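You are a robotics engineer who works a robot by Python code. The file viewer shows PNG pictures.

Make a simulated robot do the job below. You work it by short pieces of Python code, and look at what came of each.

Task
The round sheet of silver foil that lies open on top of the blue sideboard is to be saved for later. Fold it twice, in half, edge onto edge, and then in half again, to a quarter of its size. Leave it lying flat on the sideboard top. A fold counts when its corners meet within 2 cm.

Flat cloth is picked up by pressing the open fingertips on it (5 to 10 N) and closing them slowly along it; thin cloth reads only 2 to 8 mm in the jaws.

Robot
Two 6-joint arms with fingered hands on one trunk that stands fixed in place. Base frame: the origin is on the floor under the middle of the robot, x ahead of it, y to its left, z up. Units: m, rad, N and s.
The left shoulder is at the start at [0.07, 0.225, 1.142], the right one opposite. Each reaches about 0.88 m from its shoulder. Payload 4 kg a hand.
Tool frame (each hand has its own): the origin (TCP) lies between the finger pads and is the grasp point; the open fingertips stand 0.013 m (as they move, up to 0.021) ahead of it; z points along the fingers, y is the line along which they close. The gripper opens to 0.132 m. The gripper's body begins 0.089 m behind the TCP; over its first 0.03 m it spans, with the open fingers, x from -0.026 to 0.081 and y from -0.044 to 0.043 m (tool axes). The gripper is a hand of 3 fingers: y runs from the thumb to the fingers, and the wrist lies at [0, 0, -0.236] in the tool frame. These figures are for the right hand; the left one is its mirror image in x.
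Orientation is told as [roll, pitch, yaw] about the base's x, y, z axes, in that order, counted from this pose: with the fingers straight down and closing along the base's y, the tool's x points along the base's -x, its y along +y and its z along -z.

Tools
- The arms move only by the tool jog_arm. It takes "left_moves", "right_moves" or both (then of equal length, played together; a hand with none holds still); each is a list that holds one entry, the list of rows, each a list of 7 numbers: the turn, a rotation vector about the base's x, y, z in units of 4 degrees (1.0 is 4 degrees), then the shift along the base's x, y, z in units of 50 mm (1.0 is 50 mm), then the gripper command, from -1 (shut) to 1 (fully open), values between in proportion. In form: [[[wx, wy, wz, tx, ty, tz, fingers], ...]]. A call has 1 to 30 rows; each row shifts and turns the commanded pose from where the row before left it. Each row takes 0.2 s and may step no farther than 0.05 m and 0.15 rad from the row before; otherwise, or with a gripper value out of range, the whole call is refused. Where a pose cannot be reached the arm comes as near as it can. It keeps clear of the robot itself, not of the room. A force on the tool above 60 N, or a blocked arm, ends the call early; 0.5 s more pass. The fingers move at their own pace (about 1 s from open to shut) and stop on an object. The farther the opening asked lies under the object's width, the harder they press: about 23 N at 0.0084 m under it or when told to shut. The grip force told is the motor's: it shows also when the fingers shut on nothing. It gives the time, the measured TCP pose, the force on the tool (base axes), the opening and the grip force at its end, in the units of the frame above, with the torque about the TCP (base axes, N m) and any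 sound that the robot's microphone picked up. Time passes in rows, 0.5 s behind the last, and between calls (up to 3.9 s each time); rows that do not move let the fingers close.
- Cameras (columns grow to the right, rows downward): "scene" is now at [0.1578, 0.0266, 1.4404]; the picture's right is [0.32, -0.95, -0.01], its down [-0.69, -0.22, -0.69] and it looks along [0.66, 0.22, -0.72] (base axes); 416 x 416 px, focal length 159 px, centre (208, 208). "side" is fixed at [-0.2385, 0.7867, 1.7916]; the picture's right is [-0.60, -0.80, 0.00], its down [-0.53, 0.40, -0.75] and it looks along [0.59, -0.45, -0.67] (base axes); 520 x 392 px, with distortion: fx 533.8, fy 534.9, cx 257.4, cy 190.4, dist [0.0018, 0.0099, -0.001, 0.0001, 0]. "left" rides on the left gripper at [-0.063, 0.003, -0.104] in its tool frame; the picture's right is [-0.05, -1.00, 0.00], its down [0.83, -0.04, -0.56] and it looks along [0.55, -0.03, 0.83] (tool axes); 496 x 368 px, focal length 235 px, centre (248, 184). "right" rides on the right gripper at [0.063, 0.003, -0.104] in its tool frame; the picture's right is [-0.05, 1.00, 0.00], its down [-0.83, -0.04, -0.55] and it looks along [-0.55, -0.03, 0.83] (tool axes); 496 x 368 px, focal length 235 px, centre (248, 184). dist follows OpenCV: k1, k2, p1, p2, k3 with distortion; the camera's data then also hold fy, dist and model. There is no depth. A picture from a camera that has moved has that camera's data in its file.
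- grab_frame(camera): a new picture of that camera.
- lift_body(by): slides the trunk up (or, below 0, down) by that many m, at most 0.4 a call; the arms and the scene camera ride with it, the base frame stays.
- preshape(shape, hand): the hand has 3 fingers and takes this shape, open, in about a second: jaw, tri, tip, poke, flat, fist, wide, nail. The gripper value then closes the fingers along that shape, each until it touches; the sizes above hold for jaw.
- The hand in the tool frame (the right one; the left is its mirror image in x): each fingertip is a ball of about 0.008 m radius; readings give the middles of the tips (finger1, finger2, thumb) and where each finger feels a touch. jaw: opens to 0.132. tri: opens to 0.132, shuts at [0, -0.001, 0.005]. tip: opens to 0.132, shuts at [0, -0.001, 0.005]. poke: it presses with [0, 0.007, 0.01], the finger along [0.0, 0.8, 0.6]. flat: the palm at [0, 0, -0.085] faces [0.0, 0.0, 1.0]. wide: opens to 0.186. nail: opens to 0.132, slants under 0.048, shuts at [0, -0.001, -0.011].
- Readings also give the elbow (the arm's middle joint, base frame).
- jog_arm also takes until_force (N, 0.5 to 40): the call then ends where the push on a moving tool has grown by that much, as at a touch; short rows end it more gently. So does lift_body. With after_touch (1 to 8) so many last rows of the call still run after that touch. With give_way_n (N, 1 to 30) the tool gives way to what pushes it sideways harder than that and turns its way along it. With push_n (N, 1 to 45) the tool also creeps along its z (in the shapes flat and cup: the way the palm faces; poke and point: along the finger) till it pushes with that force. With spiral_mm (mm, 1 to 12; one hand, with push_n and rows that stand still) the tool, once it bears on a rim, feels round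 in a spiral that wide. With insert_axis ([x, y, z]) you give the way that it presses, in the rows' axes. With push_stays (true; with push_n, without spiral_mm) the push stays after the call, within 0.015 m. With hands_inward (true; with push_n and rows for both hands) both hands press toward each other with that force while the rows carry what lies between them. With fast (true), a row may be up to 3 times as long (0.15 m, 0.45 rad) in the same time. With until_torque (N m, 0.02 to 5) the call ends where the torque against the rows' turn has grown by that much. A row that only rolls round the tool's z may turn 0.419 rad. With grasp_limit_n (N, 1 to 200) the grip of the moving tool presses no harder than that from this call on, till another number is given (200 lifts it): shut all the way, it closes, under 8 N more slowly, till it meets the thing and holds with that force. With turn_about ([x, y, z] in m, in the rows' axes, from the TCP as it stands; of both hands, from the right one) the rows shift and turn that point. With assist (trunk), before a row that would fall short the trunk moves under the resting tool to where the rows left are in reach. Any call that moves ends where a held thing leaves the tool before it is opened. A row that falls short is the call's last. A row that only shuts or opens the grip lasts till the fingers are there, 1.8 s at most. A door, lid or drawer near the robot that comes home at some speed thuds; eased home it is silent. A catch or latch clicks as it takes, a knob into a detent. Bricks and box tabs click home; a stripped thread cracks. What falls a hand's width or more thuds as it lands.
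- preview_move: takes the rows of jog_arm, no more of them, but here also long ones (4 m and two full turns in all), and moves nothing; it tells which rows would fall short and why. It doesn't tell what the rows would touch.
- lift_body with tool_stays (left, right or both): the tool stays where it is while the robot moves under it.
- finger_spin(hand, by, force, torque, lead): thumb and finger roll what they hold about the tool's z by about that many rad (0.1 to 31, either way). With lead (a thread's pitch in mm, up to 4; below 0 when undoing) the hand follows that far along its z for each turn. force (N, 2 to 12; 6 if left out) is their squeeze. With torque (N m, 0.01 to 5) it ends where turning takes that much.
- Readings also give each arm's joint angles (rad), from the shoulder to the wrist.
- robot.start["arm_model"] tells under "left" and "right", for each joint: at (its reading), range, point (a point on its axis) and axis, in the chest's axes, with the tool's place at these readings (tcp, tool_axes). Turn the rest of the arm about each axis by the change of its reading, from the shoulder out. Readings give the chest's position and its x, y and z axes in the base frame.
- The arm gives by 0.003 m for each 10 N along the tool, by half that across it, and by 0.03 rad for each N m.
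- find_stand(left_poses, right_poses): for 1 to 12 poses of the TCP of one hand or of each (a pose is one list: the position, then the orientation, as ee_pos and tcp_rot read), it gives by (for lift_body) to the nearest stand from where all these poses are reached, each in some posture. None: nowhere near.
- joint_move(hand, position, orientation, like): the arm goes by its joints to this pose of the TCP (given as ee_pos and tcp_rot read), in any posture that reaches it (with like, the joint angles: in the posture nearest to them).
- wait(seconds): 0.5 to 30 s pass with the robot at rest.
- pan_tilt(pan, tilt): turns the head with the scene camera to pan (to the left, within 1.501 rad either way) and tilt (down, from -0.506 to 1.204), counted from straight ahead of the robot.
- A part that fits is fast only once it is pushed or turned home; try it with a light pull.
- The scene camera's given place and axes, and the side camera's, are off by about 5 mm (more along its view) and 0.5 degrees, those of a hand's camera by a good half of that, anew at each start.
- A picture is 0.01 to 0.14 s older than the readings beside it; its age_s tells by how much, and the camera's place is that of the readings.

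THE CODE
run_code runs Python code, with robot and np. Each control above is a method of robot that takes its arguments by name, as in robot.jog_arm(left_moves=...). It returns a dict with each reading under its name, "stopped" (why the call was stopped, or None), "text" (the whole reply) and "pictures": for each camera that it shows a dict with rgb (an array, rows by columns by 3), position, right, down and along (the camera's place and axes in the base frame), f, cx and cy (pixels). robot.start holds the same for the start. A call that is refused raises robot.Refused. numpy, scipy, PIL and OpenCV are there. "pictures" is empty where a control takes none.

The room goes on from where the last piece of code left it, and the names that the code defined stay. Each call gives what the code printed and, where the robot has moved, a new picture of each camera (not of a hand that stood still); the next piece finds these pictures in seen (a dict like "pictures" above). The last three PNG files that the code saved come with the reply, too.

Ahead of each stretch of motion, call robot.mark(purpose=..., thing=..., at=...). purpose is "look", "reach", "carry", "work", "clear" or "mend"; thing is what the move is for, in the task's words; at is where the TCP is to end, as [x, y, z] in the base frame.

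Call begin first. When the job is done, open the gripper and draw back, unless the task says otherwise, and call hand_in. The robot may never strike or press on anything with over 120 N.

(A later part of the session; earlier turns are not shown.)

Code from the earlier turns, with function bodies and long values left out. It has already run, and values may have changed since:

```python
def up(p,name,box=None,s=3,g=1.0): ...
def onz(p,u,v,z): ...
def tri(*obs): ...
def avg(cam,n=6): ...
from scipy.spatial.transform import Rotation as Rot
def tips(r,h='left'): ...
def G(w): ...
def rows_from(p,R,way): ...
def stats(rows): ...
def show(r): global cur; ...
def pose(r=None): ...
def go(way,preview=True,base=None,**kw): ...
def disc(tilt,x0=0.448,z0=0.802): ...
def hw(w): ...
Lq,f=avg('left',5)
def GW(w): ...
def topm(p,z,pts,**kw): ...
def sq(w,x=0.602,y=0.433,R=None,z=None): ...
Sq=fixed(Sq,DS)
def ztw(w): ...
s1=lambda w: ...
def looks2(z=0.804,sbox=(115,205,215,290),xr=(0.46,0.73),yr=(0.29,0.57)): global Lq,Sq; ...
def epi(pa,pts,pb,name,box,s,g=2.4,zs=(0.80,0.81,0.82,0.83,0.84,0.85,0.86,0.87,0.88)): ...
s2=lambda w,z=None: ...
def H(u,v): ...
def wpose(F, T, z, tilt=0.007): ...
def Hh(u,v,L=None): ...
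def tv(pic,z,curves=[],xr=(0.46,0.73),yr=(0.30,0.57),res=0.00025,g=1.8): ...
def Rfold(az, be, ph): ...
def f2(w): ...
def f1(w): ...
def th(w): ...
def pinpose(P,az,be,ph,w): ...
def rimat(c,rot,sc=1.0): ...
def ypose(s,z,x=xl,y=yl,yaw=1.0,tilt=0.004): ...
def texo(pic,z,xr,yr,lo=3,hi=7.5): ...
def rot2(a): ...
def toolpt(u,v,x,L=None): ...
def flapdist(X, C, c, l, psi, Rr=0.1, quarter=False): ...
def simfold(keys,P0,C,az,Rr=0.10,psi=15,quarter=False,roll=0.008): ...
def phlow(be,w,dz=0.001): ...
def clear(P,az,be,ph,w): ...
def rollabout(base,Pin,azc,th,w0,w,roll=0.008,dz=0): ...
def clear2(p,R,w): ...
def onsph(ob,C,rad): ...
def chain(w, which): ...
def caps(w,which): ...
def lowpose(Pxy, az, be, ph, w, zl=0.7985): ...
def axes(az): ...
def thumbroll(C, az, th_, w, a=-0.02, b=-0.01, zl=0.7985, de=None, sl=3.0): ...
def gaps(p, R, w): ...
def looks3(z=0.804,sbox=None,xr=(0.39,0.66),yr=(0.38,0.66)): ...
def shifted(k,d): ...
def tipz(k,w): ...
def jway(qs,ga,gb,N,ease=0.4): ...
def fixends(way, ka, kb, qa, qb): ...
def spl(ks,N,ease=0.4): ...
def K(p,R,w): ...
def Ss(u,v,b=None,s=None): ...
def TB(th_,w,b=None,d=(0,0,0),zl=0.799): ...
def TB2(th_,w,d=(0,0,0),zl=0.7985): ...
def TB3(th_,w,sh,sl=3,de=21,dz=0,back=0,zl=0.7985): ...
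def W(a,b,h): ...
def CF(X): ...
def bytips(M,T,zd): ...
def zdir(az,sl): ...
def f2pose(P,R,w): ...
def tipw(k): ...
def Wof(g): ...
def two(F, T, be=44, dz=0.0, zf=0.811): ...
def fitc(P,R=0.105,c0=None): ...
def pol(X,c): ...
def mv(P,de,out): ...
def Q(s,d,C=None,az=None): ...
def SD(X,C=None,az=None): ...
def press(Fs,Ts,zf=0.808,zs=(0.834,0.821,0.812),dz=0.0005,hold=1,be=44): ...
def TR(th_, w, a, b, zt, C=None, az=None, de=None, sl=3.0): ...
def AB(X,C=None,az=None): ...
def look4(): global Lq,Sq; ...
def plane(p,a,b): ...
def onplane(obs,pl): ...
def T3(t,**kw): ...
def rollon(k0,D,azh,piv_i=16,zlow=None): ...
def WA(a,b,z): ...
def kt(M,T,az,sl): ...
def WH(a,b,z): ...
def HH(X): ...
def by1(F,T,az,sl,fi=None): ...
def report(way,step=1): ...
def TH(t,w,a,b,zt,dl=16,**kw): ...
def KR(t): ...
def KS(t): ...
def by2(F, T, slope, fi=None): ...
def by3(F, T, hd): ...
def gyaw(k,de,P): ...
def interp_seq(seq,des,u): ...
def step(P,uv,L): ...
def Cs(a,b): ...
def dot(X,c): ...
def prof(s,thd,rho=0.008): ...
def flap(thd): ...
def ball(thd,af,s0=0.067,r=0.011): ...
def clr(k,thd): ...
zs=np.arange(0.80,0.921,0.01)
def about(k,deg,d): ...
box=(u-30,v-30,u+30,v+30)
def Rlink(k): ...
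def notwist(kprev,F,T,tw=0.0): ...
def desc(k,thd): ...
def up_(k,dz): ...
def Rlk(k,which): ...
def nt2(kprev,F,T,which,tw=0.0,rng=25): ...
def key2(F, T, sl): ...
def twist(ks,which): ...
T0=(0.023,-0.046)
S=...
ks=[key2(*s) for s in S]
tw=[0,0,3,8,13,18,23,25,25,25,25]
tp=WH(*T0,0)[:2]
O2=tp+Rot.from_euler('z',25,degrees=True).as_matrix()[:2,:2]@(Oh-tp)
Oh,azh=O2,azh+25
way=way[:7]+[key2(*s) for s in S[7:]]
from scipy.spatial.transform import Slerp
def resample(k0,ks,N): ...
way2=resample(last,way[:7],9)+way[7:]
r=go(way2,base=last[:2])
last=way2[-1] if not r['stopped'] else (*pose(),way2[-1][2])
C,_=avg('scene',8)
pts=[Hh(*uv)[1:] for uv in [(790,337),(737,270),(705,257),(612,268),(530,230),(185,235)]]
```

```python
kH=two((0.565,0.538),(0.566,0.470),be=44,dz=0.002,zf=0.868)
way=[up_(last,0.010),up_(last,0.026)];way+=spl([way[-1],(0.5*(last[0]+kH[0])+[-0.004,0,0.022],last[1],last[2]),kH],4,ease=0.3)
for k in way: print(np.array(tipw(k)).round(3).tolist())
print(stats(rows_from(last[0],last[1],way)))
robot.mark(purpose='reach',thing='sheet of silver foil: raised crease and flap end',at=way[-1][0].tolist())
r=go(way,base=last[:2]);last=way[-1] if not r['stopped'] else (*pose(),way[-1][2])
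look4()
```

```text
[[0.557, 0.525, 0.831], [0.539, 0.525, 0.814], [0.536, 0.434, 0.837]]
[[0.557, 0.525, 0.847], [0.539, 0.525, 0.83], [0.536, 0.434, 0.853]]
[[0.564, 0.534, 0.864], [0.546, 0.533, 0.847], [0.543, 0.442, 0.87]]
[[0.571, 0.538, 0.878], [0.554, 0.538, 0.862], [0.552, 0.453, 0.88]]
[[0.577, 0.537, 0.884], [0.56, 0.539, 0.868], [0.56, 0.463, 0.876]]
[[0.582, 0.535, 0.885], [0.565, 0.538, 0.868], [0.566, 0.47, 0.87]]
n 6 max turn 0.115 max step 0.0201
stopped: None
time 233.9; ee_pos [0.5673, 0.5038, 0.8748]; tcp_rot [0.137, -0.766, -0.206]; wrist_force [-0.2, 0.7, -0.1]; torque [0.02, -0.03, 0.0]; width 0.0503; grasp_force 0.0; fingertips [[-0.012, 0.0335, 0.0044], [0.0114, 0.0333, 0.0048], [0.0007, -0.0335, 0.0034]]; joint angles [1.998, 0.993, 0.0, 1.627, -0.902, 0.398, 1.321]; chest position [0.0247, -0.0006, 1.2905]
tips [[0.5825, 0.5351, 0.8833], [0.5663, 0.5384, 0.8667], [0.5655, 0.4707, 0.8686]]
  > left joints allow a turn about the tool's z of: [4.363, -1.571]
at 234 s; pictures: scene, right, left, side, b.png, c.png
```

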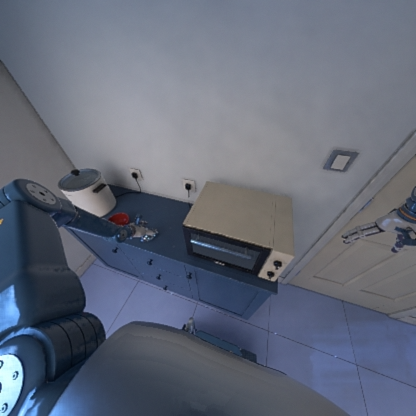

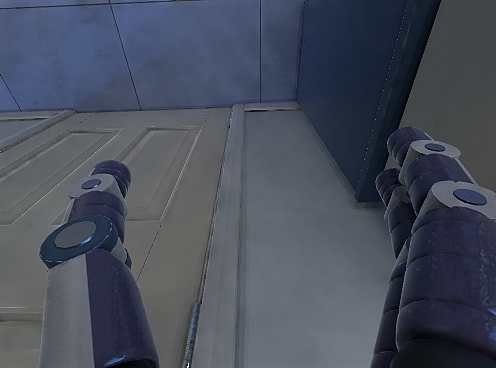

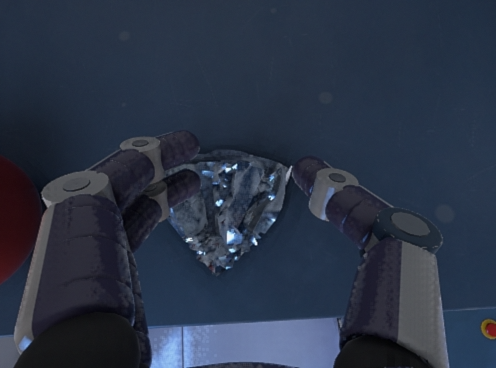

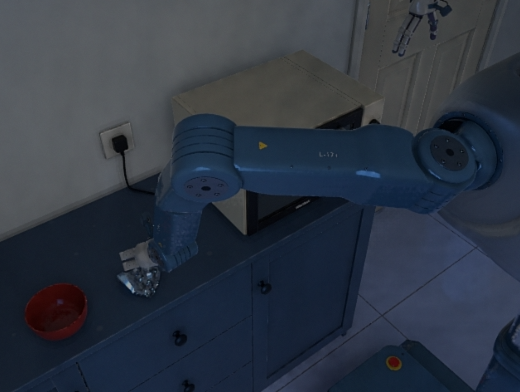

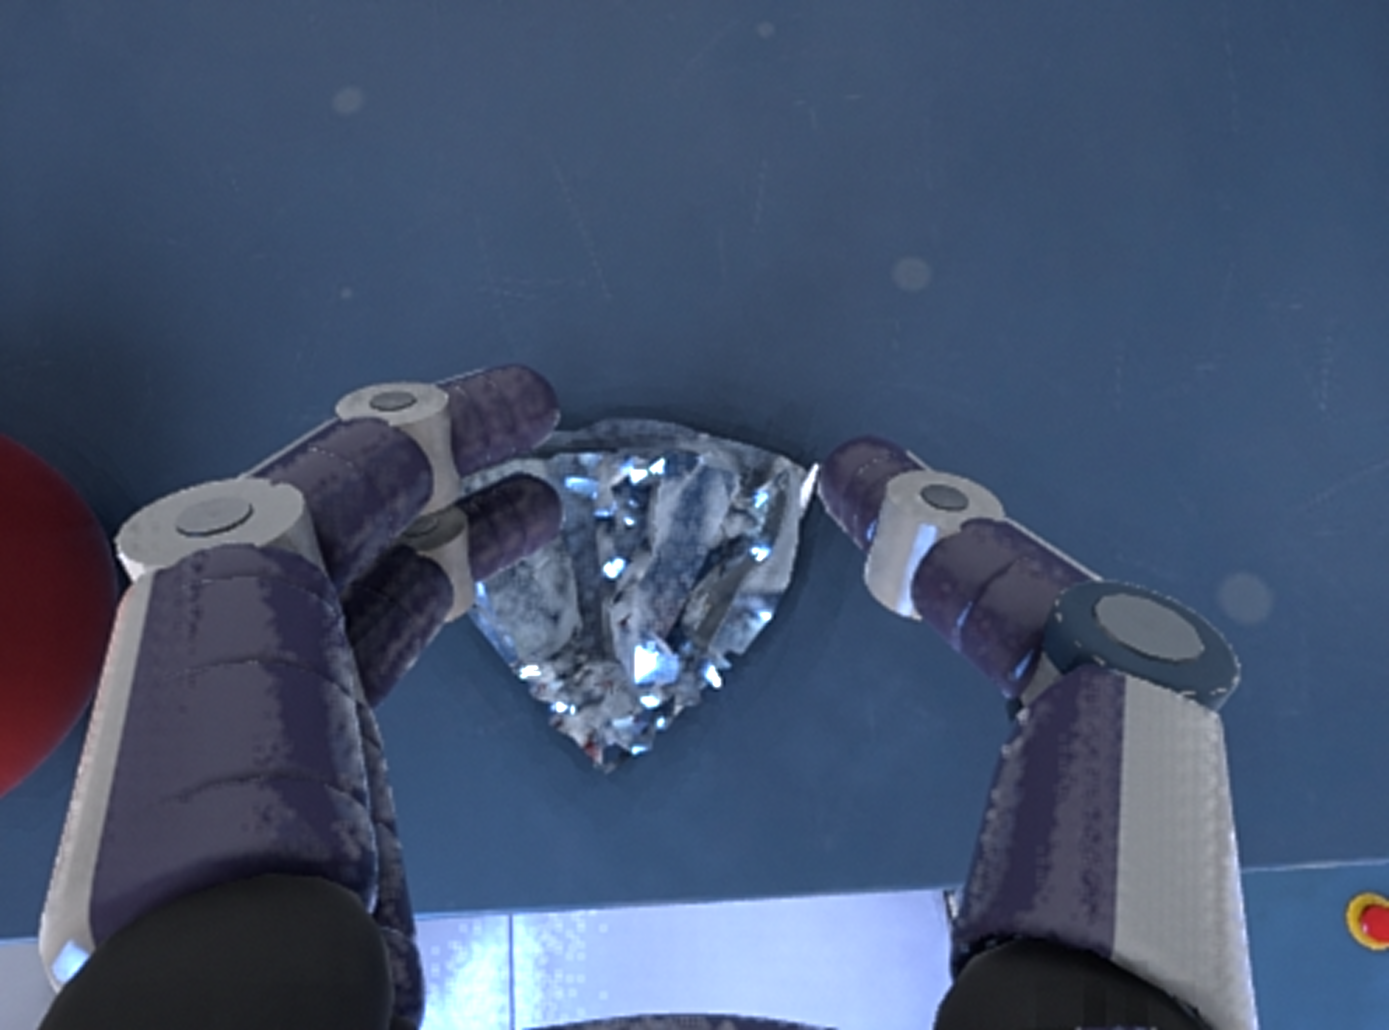

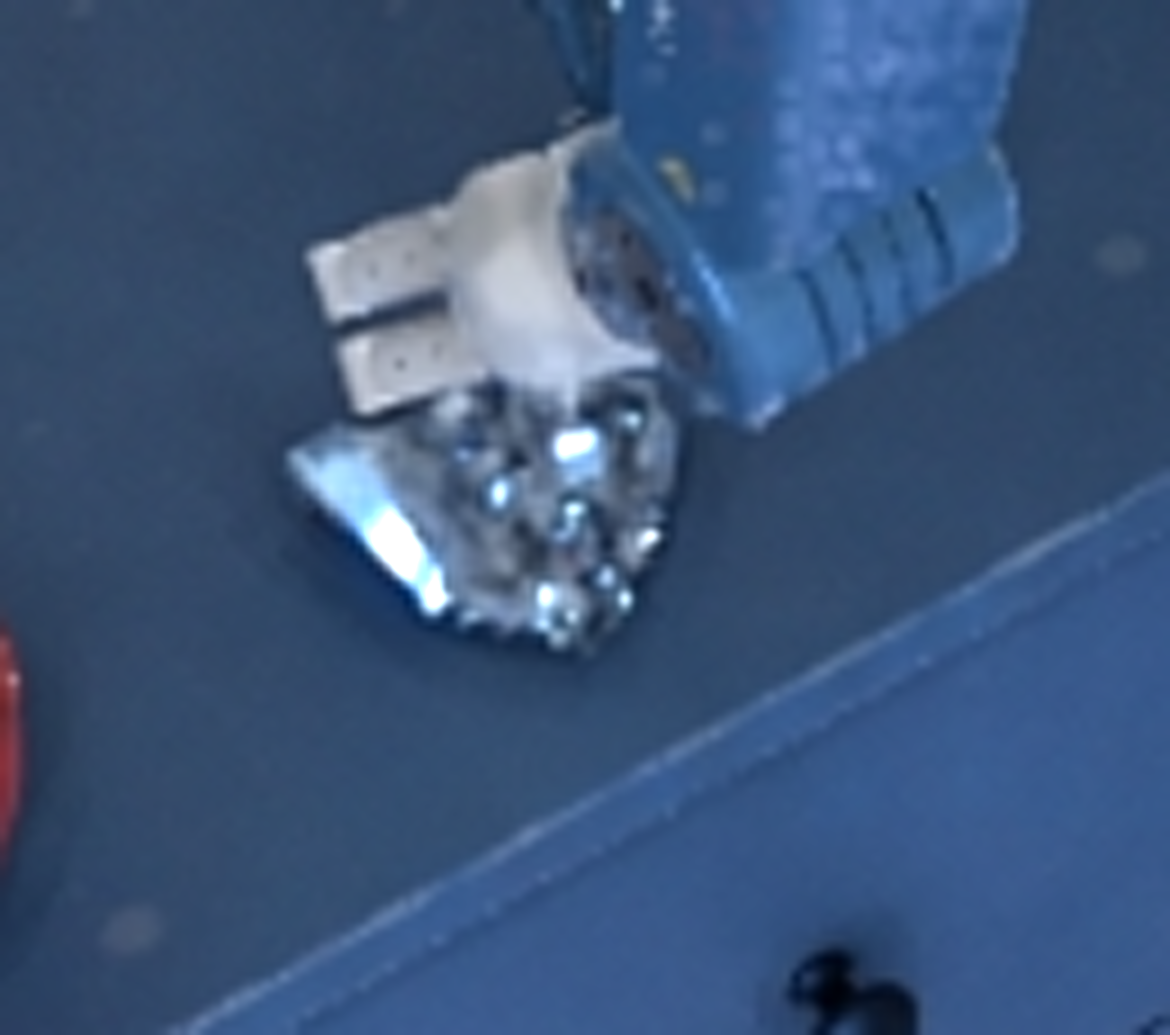

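```python
print(cur['right_ee_pos'],cur['right_wrist_force'])
Lq,_=avg('left',8)
BX=(155,135,305,285)
def Z(a,b,bx=None,s=8): bx=bx or BX;return (Lq,(a+.5)/s+bx[0]-.5,(b+.5)/s+bx[1]-.5)
up(Lq,'b.png',box=BX,s=8,g=2.0)
up(Sq,'c.png',box=(112,255,172,305),s=20,g=2.4)
C,_=avg('scene',8);print(C['position']);up(C,'d.png',box=box,s=16,g=1.5)
print(Lq['position'])
```

```text
[0.6263, -0.4212, 1.0893] [0.4, 0.3, -0.4]
[0.16   0.0268 1.5902]
[0.5378 0.497  0.9926]
at 234 s; pictures: b.png, c.png, d.png
```

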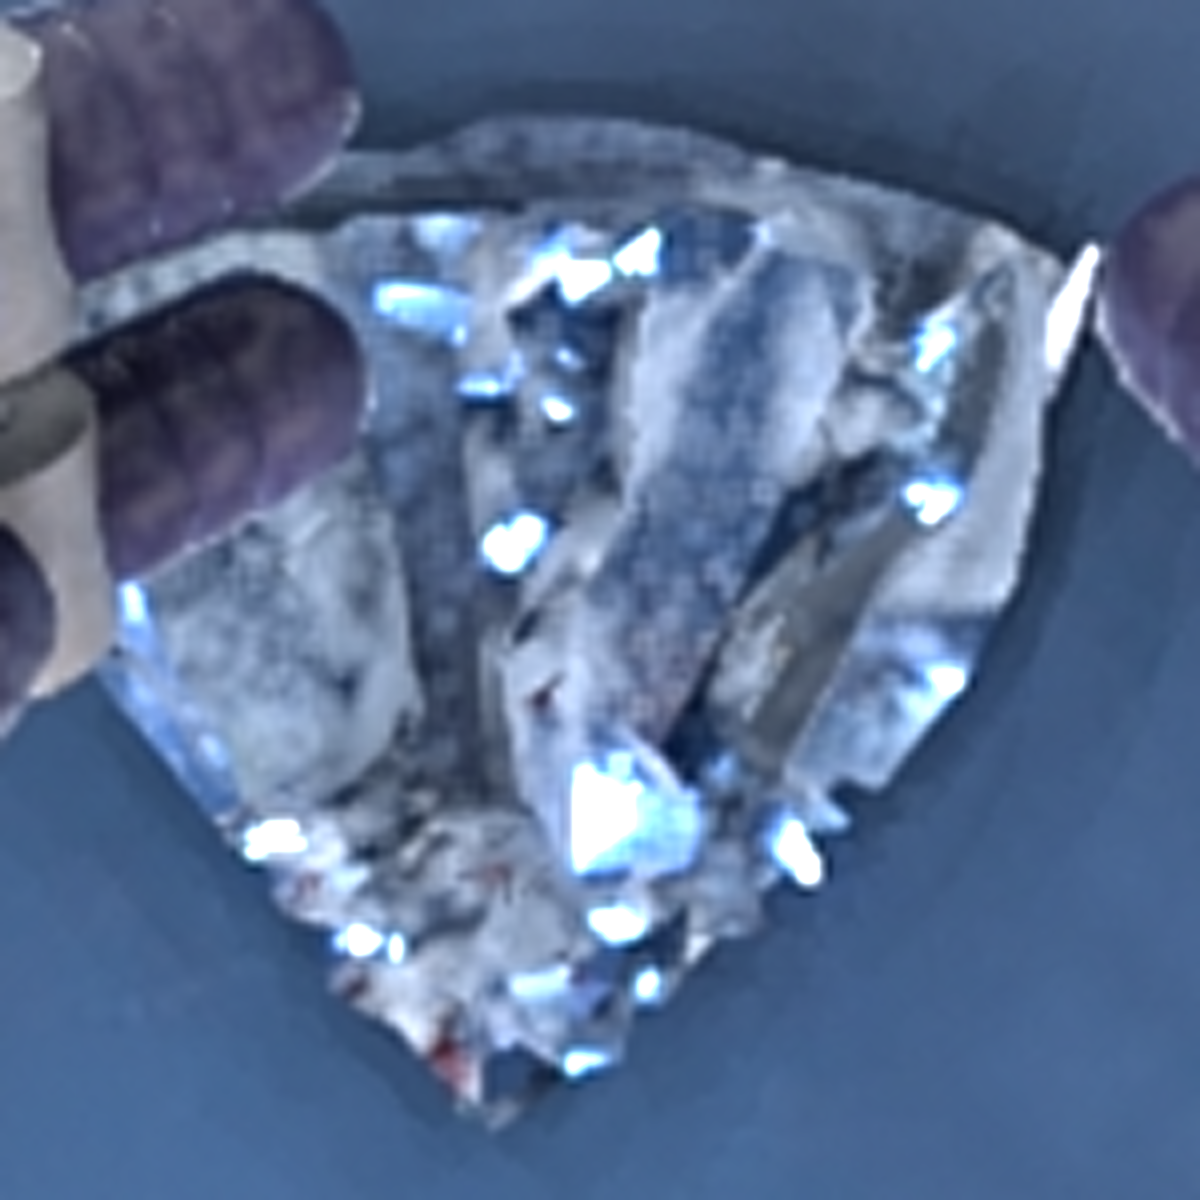

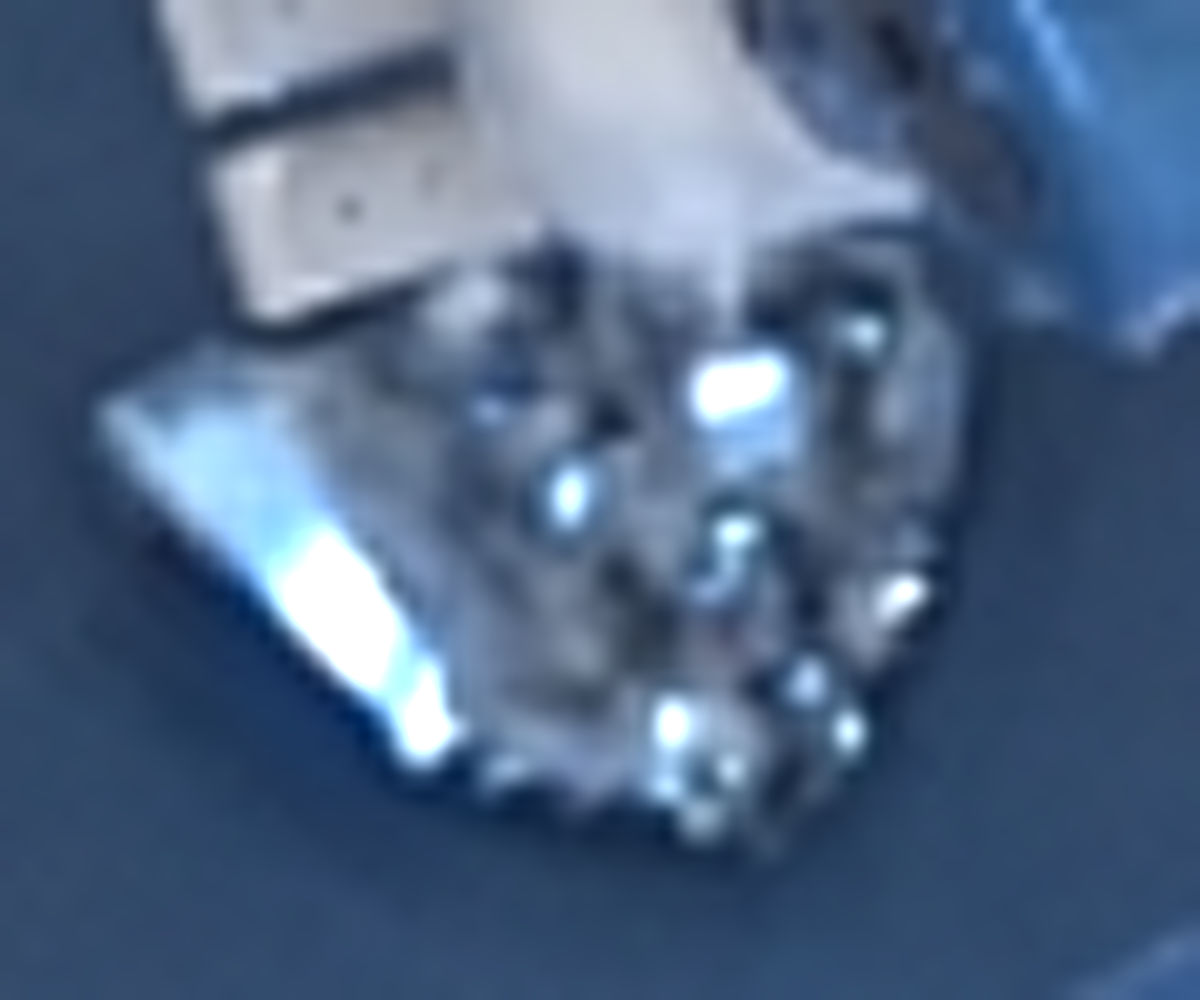

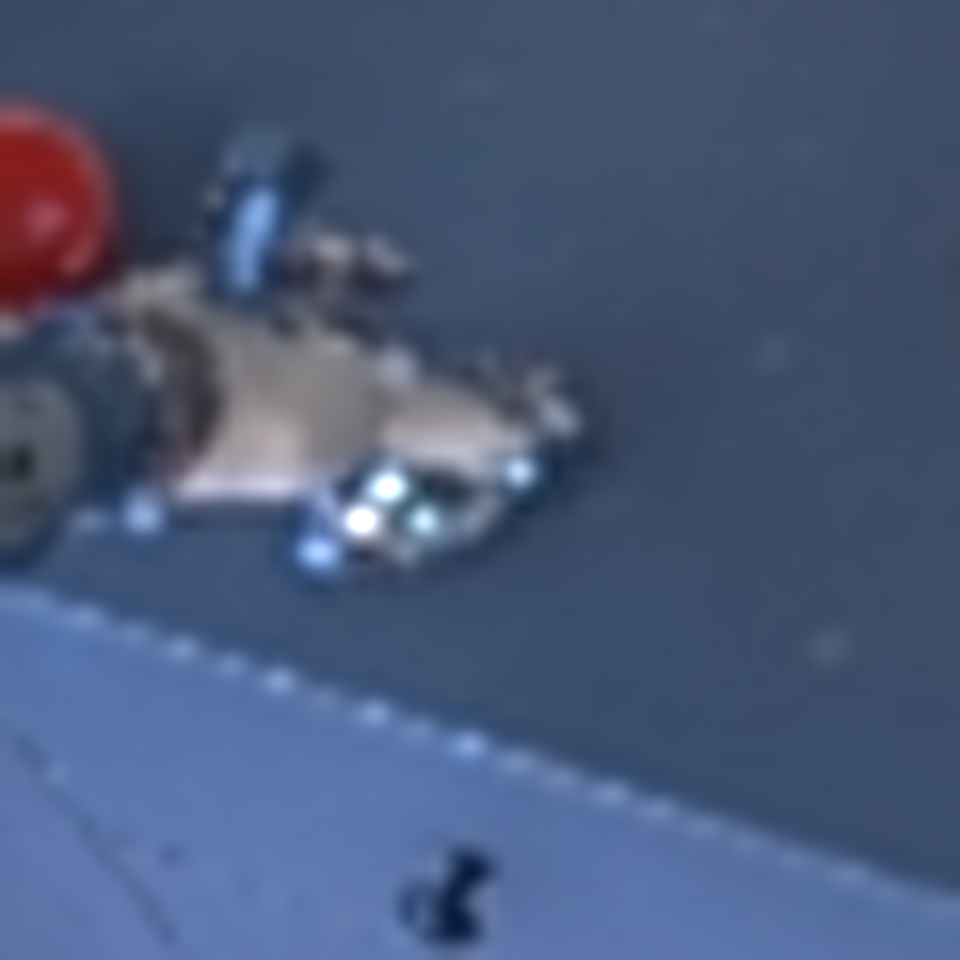

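```python
def Zs(a,b): return (Sq,(a+.5)/20+112-.5,(b+.5)/20+255-.5)
for nm,uv in [('far',(866,272)),('near',(1095,245)),('apex',(495,1128)),('e1',(835,400)),('e2',(785,490)),('e3',(665,735)),('e4',(700,820)),('rim',(750,215)),('rim',(660,215)),('rim',(400,215)),('rim',(250,232)),('brim',(560,115)),('brim',(770,160)),('brim',(990,222)),('b1',(1015,600)),('b2',(885,785)),('cr',(110,680)),('cr',(240,830)),('valley',(630,400)),('valley',(560,560))]:
    print(nm,uv,[onz(*Z(*uv),z).round(4).tolist() for z in (0.808,0.825,0.84)])
for a,b in [((495,1128),(770,850)),((1015,600),(965,350)),((885,785),(935,545)),((240,830),(430,765))]:
    X,e=tri(Z(*a),Zs(*b));print(a,b,X.round(4),np.round(e,4))
print([onz(*Zs(100,410),z).round(4).tolist() for z in (0.81,0.82,0.83,0.84)])
pts=[Z(*uv)[1:] for uv in [(866,272),(785,490),(665,735),(700,820),(110,680),(250,232)]]
epi(Lq,pts,Sq,'c.png',(112,255,172,305),20,zs=zs[:6])
```

```text
far (866, 272) [[0.5846, 0.4927, 0.808], [0.5803, 0.4931, 0.825], [0.5765, 0.4935, 0.84]]
near (1095, 245) [[0.5853, 0.4696, 0.808], [0.5809, 0.4722, 0.825], [0.5771, 0.4744, 0.84]]
apex (495, 1128) [[0.5051, 0.5345, 0.808], [0.5081, 0.5311, 0.825], [0.5108, 0.528, 0.84]]
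e1 (835, 400) [[0.5717, 0.4969, 0.808], [0.5686, 0.4969, 0.825], [0.5659, 0.4969, 0.84]]
e2 (785, 490) [[0.5631, 0.5026, 0.808], [0.5608, 0.5021, 0.825], [0.5587, 0.5016, 0.84]]
e3 (665, 735) [[0.5402, 0.5161, 0.808], [0.54, 0.5143, 0.825], [0.5398, 0.5128, 0.84]]
e4 (700, 820) [[0.5319, 0.5133, 0.808], [0.5325, 0.5118, 0.825], [0.5329, 0.5104, 0.84]]
rim (750, 215) [[0.5916, 0.504, 0.808], [0.5866, 0.5033, 0.825], [0.5822, 0.5028, 0.84]]
rim (660, 215) [[0.5924, 0.5132, 0.808], [0.5874, 0.5117, 0.825], [0.5829, 0.5104, 0.84]]
rim (400, 215) [[0.5949, 0.54, 0.808], [0.5896, 0.536, 0.825], [0.585, 0.5325, 0.84]]
rim (250, 232) [[0.5945, 0.5557, 0.808], [0.5893, 0.5503, 0.825], [0.5847, 0.5455, 0.84]]
brim (560, 115) [[0.6041, 0.5228, 0.808], [0.598, 0.5204, 0.825], [0.5926, 0.5183, 0.84]]
brim (770, 160) [[0.5972, 0.5015, 0.808], [0.5917, 0.5011, 0.825], [0.5869, 0.5007, 0.84]]
brim (990, 222) [[0.5886, 0.4798, 0.808], [0.5839, 0.4814, 0.825], [0.5798, 0.4828, 0.84]]
b1 (1015, 600) [[0.5505, 0.4811, 0.808], [0.5494, 0.4826, 0.825], [0.5483, 0.4839, 0.84]]
b2 (885, 785) [[0.5339, 0.4953, 0.808], [0.5343, 0.4954, 0.825], [0.5346, 0.4956, 0.84]]
cr (110, 680) [[0.5497, 0.571, 0.808], [0.5486, 0.5642, 0.825], [0.5476, 0.5582, 0.84]]
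cr (240, 830) [[0.5342, 0.5582, 0.808], [0.5345, 0.5526, 0.825], [0.5348, 0.5476, 0.84]]
valley (630, 400) [[0.5735, 0.5174, 0.808], [0.5702, 0.5155, 0.825], [0.5673, 0.5139, 0.84]]
valley (560, 560) [[0.558, 0.5254, 0.808], [0.5561, 0.5228, 0.825], [0.5545, 0.5205, 0.84]]
(495, 1128) (770, 850) [0.505  0.5353 0.8063] [0.0005 0.0005]
(1015, 600) (965, 350) [0.5506 0.4827 0.812 ] [0.0013 0.0013]
(885, 785) (935, 545) [0.5343 0.4967 0.8028] [0.0016 0.0016]
(240, 830) (430, 765) [0.5354 0.5598 0.809 ] [0.0022 0.0022]
[[0.6059, 0.5685, 0.81], [0.5974, 0.5707, 0.82], [0.5889, 0.573, 0.83], [0.5804, 0.5752, 0.84]]
at 234 s; pictures: c.png
```

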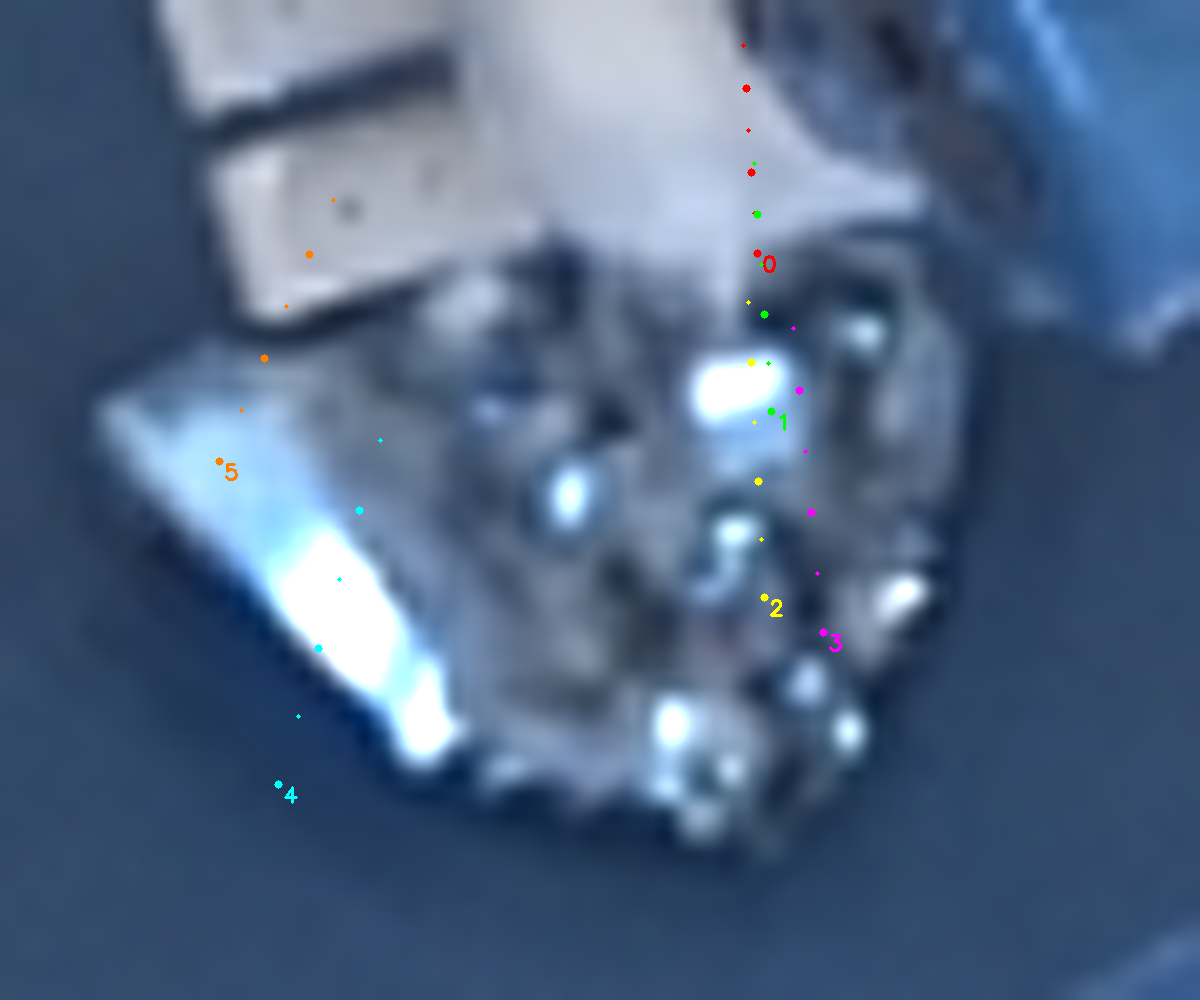

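```python
k1=two((0.569,0.549),(0.566,0.497),dz=0.003,zf=0.858)
k2=two((0.571,0.553),(0.567,0.511),dz=0.004,zf=0.845)
k3=two((0.571,0.554),(0.567,0.511),dz=0.005,zf=0.832)
k4=two((0.571,0.555),(0.567,0.509),dz=0.006,zf=0.824)
way=[k1,k2,k3,k4]
print(stats(rows_from(last[0],last[1],way)))
robot.mark(purpose='work',thing='sheet of silver foil: smooth the flap outward',at=way[-1][0].tolist())
r=go(way,base=last[:2]);last=way[-1] if not r['stopped'] else (*pose(),way[-1][2])
look4()
```

```text
n 4 max turn 0.109 max step 0.0212
stopped: None
time 235.1; ee_pos [0.5696, 0.5334, 0.8319]; tcp_rot [0.085, -0.764, -0.325]; wrist_force [0.3, 0.4, -0.5]; torque [-0.02, 0.0, -0.01]; width 0.027; grasp_force 0.0; fingertips [[-0.0118, 0.0199, 0.0046], [0.0116, 0.0206, 0.0045], [0.0007, -0.0202, 0.0032]]; joint angles [1.731, 0.899, 0.0, 1.307, -1.52, 0.562, 1.99]; chest position [0.0247, -0.0005, 1.2905]
tips [[0.586, 0.5492, 0.838], [0.5701, 0.5553, 0.8219], [0.566, 0.5137, 0.8279]]
  > left joints allow a turn about the tool's z of: [5.061, -0.873]
at 235 s; pictures: scene, left, side, b.png, c.png
```

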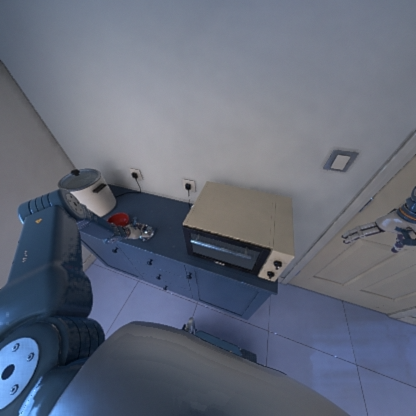

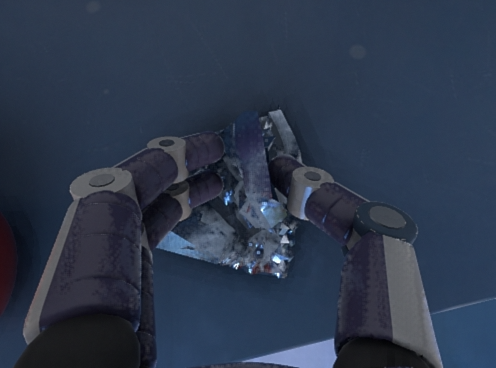

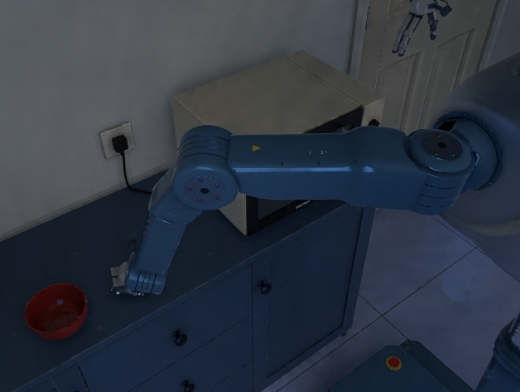

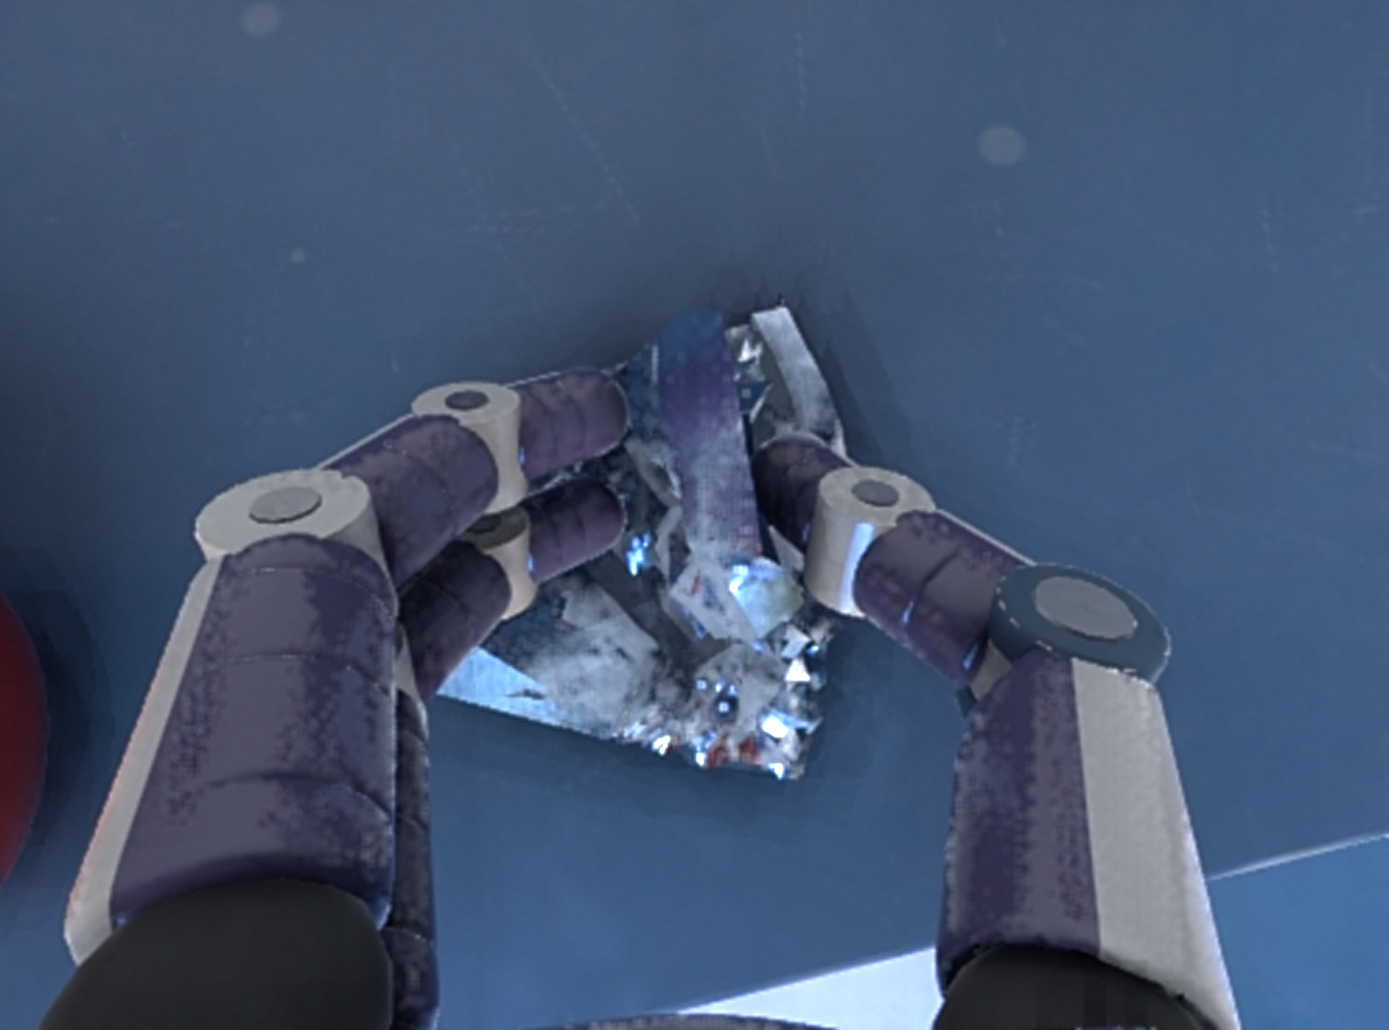

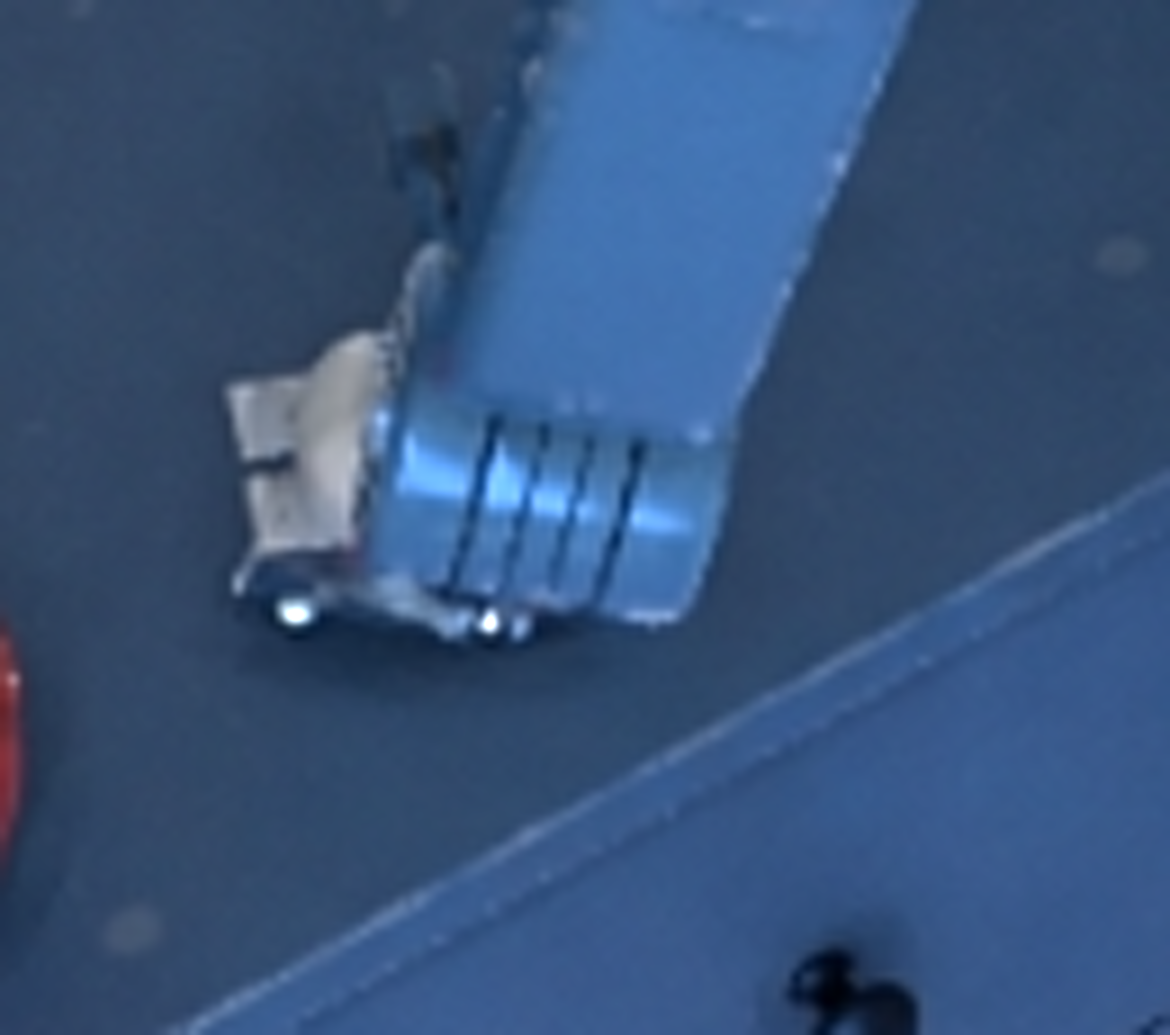

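```python
Lnow,_=avg('left',8);Lq=Lnow
BX=(150,95,340,290)
up(Lq,'b.png',box=BX,s=6,g=2.1)
print(Lq['position'])
for nm,uv in [('far',(718,312)),('near',(787,307)),('apex',(800,776)),('cr',(440,695)),('cr',(620,742)),('edge',(750,450)),('edge',(758,555)),('b1',(845,450))]:
    print(nm,uv,[onz(*Hh(*uv),z).round(4).tolist() for z in (0.808,0.825,0.84,0.855)])
C,_=avg('scene',8)
pts=[Hh(*uv)[1:] for uv in [(718,312),(787,307),(685,315),(800,776)]]
epi(Lq,pts,C,'d.png',box,16,g=1.6,zs=zs[:7])
```

```text
[0.542  0.533  0.9518]
far (718, 312) [[0.6139, 0.5145, 0.808], [0.6054, 0.5167, 0.825], [0.5979, 0.5186, 0.84], [0.5904, 0.5205, 0.855]]
near (787, 307) [[0.6113, 0.4985, 0.808], [0.6031, 0.5026, 0.825], [0.5959, 0.5062, 0.84], [0.5886, 0.5098, 0.855]]
apex (800, 776) [[0.5096, 0.522, 0.808], [0.5134, 0.5233, 0.825], [0.5168, 0.5244, 0.84], [0.5202, 0.5256, 0.855]]
cr (440, 695) [[0.5425, 0.5926, 0.808], [0.5424, 0.5856, 0.825], [0.5424, 0.5794, 0.84], [0.5423, 0.5731, 0.855]]
cr (620, 742) [[0.5245, 0.557, 0.808], [0.5266, 0.5541, 0.825], [0.5284, 0.5516, 0.84], [0.5302, 0.5491, 0.855]]
edge (750, 450) [[0.5796, 0.5152, 0.808], [0.5752, 0.5173, 0.825], [0.5713, 0.5192, 0.84], [0.5673, 0.5211, 0.855]]
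edge (758, 555) [[0.5561, 0.5193, 0.808], [0.5544, 0.5209, 0.825], [0.553, 0.5223, 0.84], [0.5515, 0.5238, 0.855]]
b1 (845, 450) [[0.5747, 0.4945, 0.808], [0.5708, 0.4991, 0.825], [0.5674, 0.5031, 0.84], [0.564, 0.5071, 0.855]]
at 235 s; pictures: b.png, d.png
```

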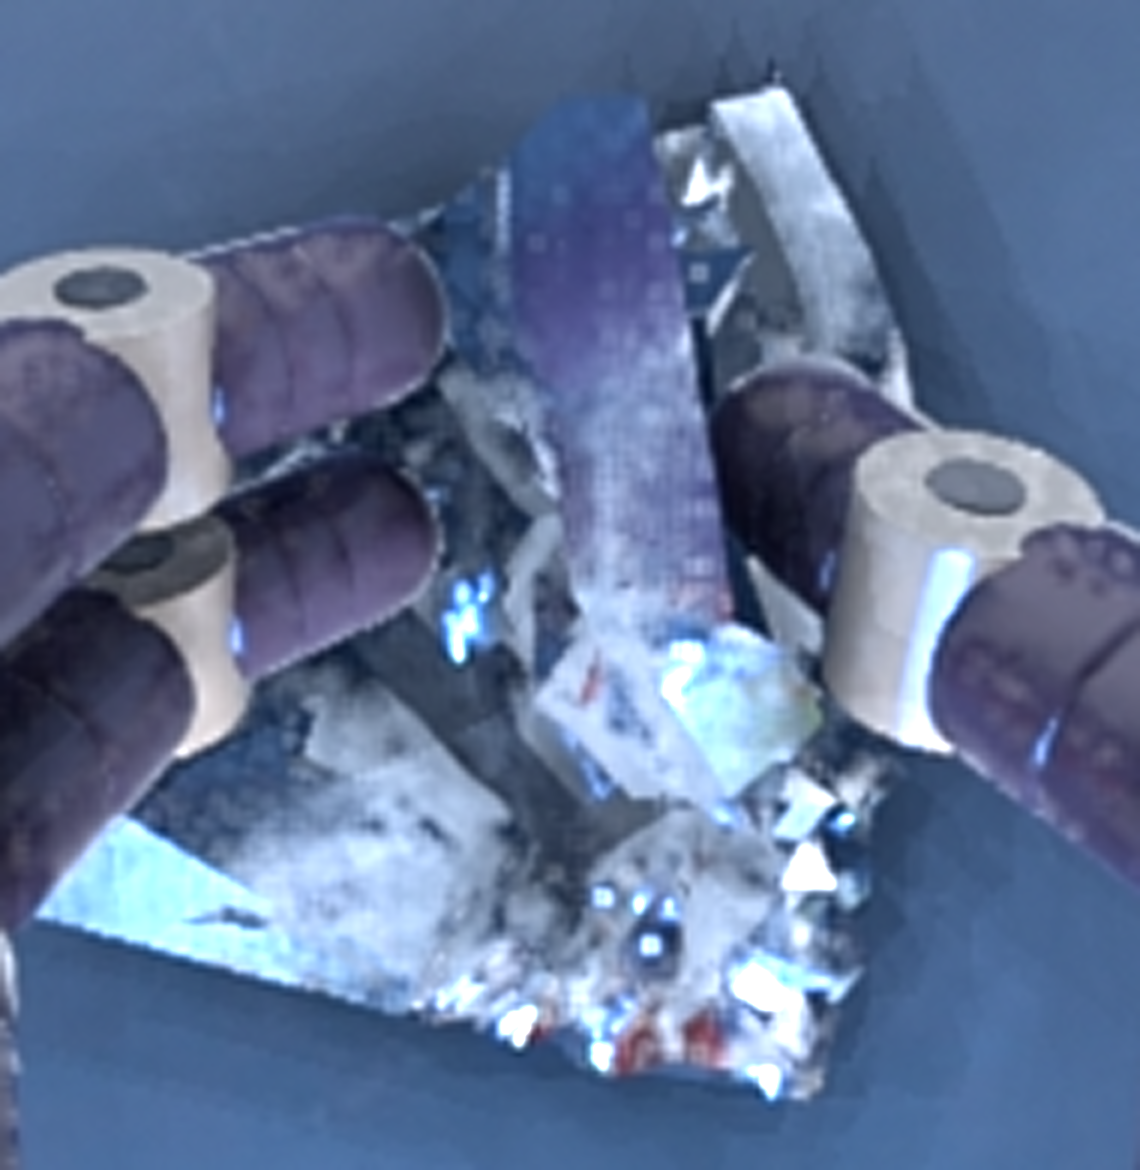

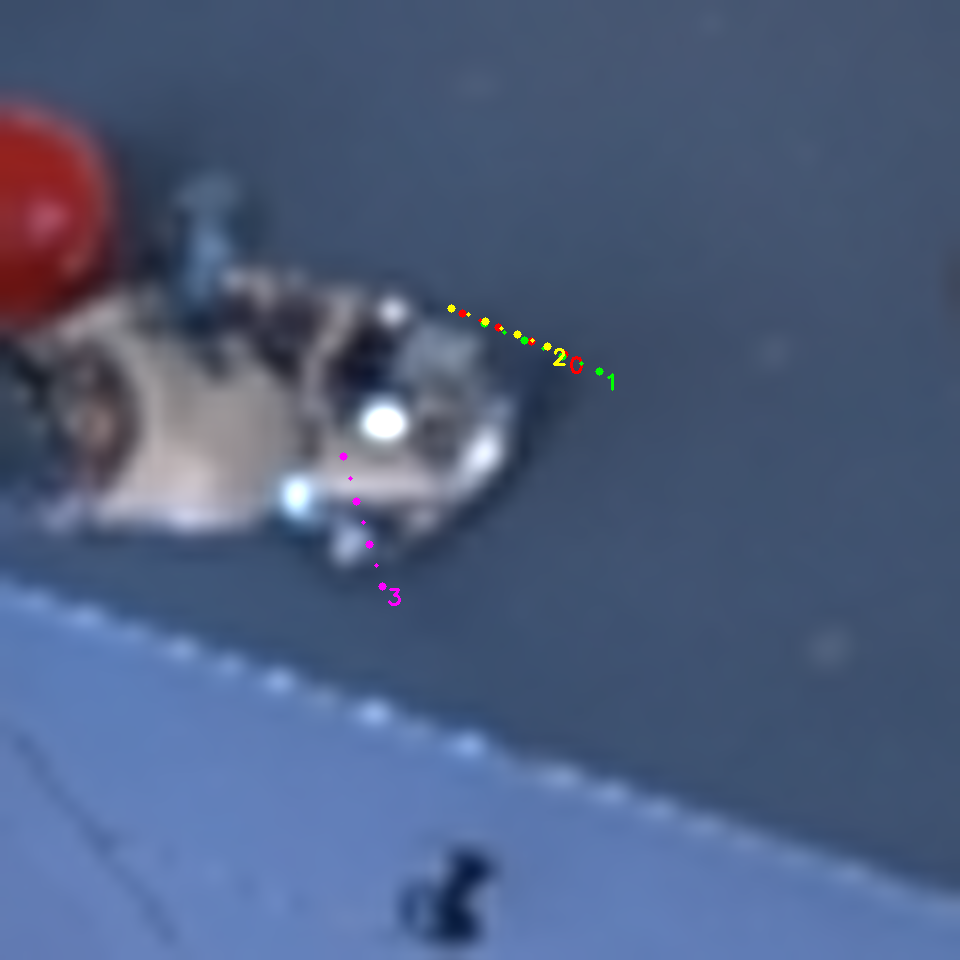

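```python
k1=two((0.570,0.555),(0.566,0.506),dz=0.007,zf=0.833)
k2=two((0.569,0.556),(0.566,0.504),dz=0.007,zf=0.852)
k3=two((0.566,0.560),(0.567,0.507),dz=0.007,zf=0.870)
k4=two((0.559,0.571),(0.570,0.522),dz=0.006,zf=0.877)
k5=two((0.553,0.579),(0.572,0.535),dz=0.005,zf=0.872)
way=[k1,k2,k3]+spl([k3,k4,k5],4,ease=0.3)
print(stats(rows_from(last[0],last[1],way)));report(way,2)
robot.mark(purpose='mend',thing='sheet of silver foil: get the thumb inside the raised strip',at=way[-1][0].tolist())
r=go(way,base=last[:2]);last=way[-1] if not r['stopped'] else (*pose(),way[-1][2])
look4()
```

```text
n 7 max turn 0.104 max step 0.0190
0.031 [[0.094, -0.01, 0.85], [0.081, 0.002, 0.833], [0.056, -0.041, 0.84]] kn [0.014, -0.039, 0.874] palm [0.028, 0.01, 0.919] cam [0.046, -0.006, 0.963] [ 1.8   0.94  0.    1.35 -1.54  0.53  1.99] 0.0 ([0.042, 0.025, 0.072, 0.088, 0.141, 0.117], 0.229)
0.035 [[0.093, -0.002, 0.887], [0.079, 0.008, 0.87], [0.057, -0.04, 0.877]] kn [0.016, -0.042, 0.911] palm [0.025, 0.009, 0.956] cam [0.044, -0.005, 1.0] [ 2.02  1.06  0.    1.51 -1.41  0.33  1.79] 0.0 ([0.079, 0.062, 0.11, 0.125, 0.179, 0.154], 0.226)
0.032 [[0.093, 0.013, 0.894], [0.078, 0.02, 0.877], [0.066, -0.028, 0.883]] kn [0.025, -0.04, 0.916] palm [0.024, 0.011, 0.962] cam [0.045, -0.0, 1.006] [ 2.08  1.08  0.    1.6  -0.72  0.32  1.22] 0.0 ([0.086, 0.069, 0.115, 0.13, 0.184, 0.161], 0.231)
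0.03 [[0.092, 0.026, 0.889], [0.076, 0.031, 0.872], [0.074, -0.017, 0.877]] kn [0.036, -0.037, 0.909] palm [0.024, 0.011, 0.956] cam [0.047, 0.002, 1.0] [ 2.03  1.    0.    1.64 -0.29  0.44  1.01] 0.0 ([0.081, 0.064, 0.108, 0.124, 0.178, 0.155], 0.216)
stopped: None
time 237.0; ee_pos [0.5632, 0.5571, 0.8803]; tcp_rot [0.114, -0.761, 0.158]; wrist_force [-0.1, -0.2, -0.3]; torque [0.0, 0.0, -0.01]; width 0.0281; grasp_force 0.1; fingertips [[-0.012, 0.0234, 0.0062], [0.0125, 0.0234, 0.0056], [-0.0004, -0.0238, 0.004]]; joint angles [2.019, 0.99, 0.0, 1.625, -0.319, 0.431, 1.047]; chest position [0.025, -0.001, 1.2905]
tips [[0.5704, 0.5825, 0.886], [0.5525, 0.5796, 0.8696], [0.5717, 0.535, 0.8757]]
  > left joints allow a turn about the tool's z of: [4.189, -1.745]
at 237 s; pictures: scene, left, side, b.png, c.png
```

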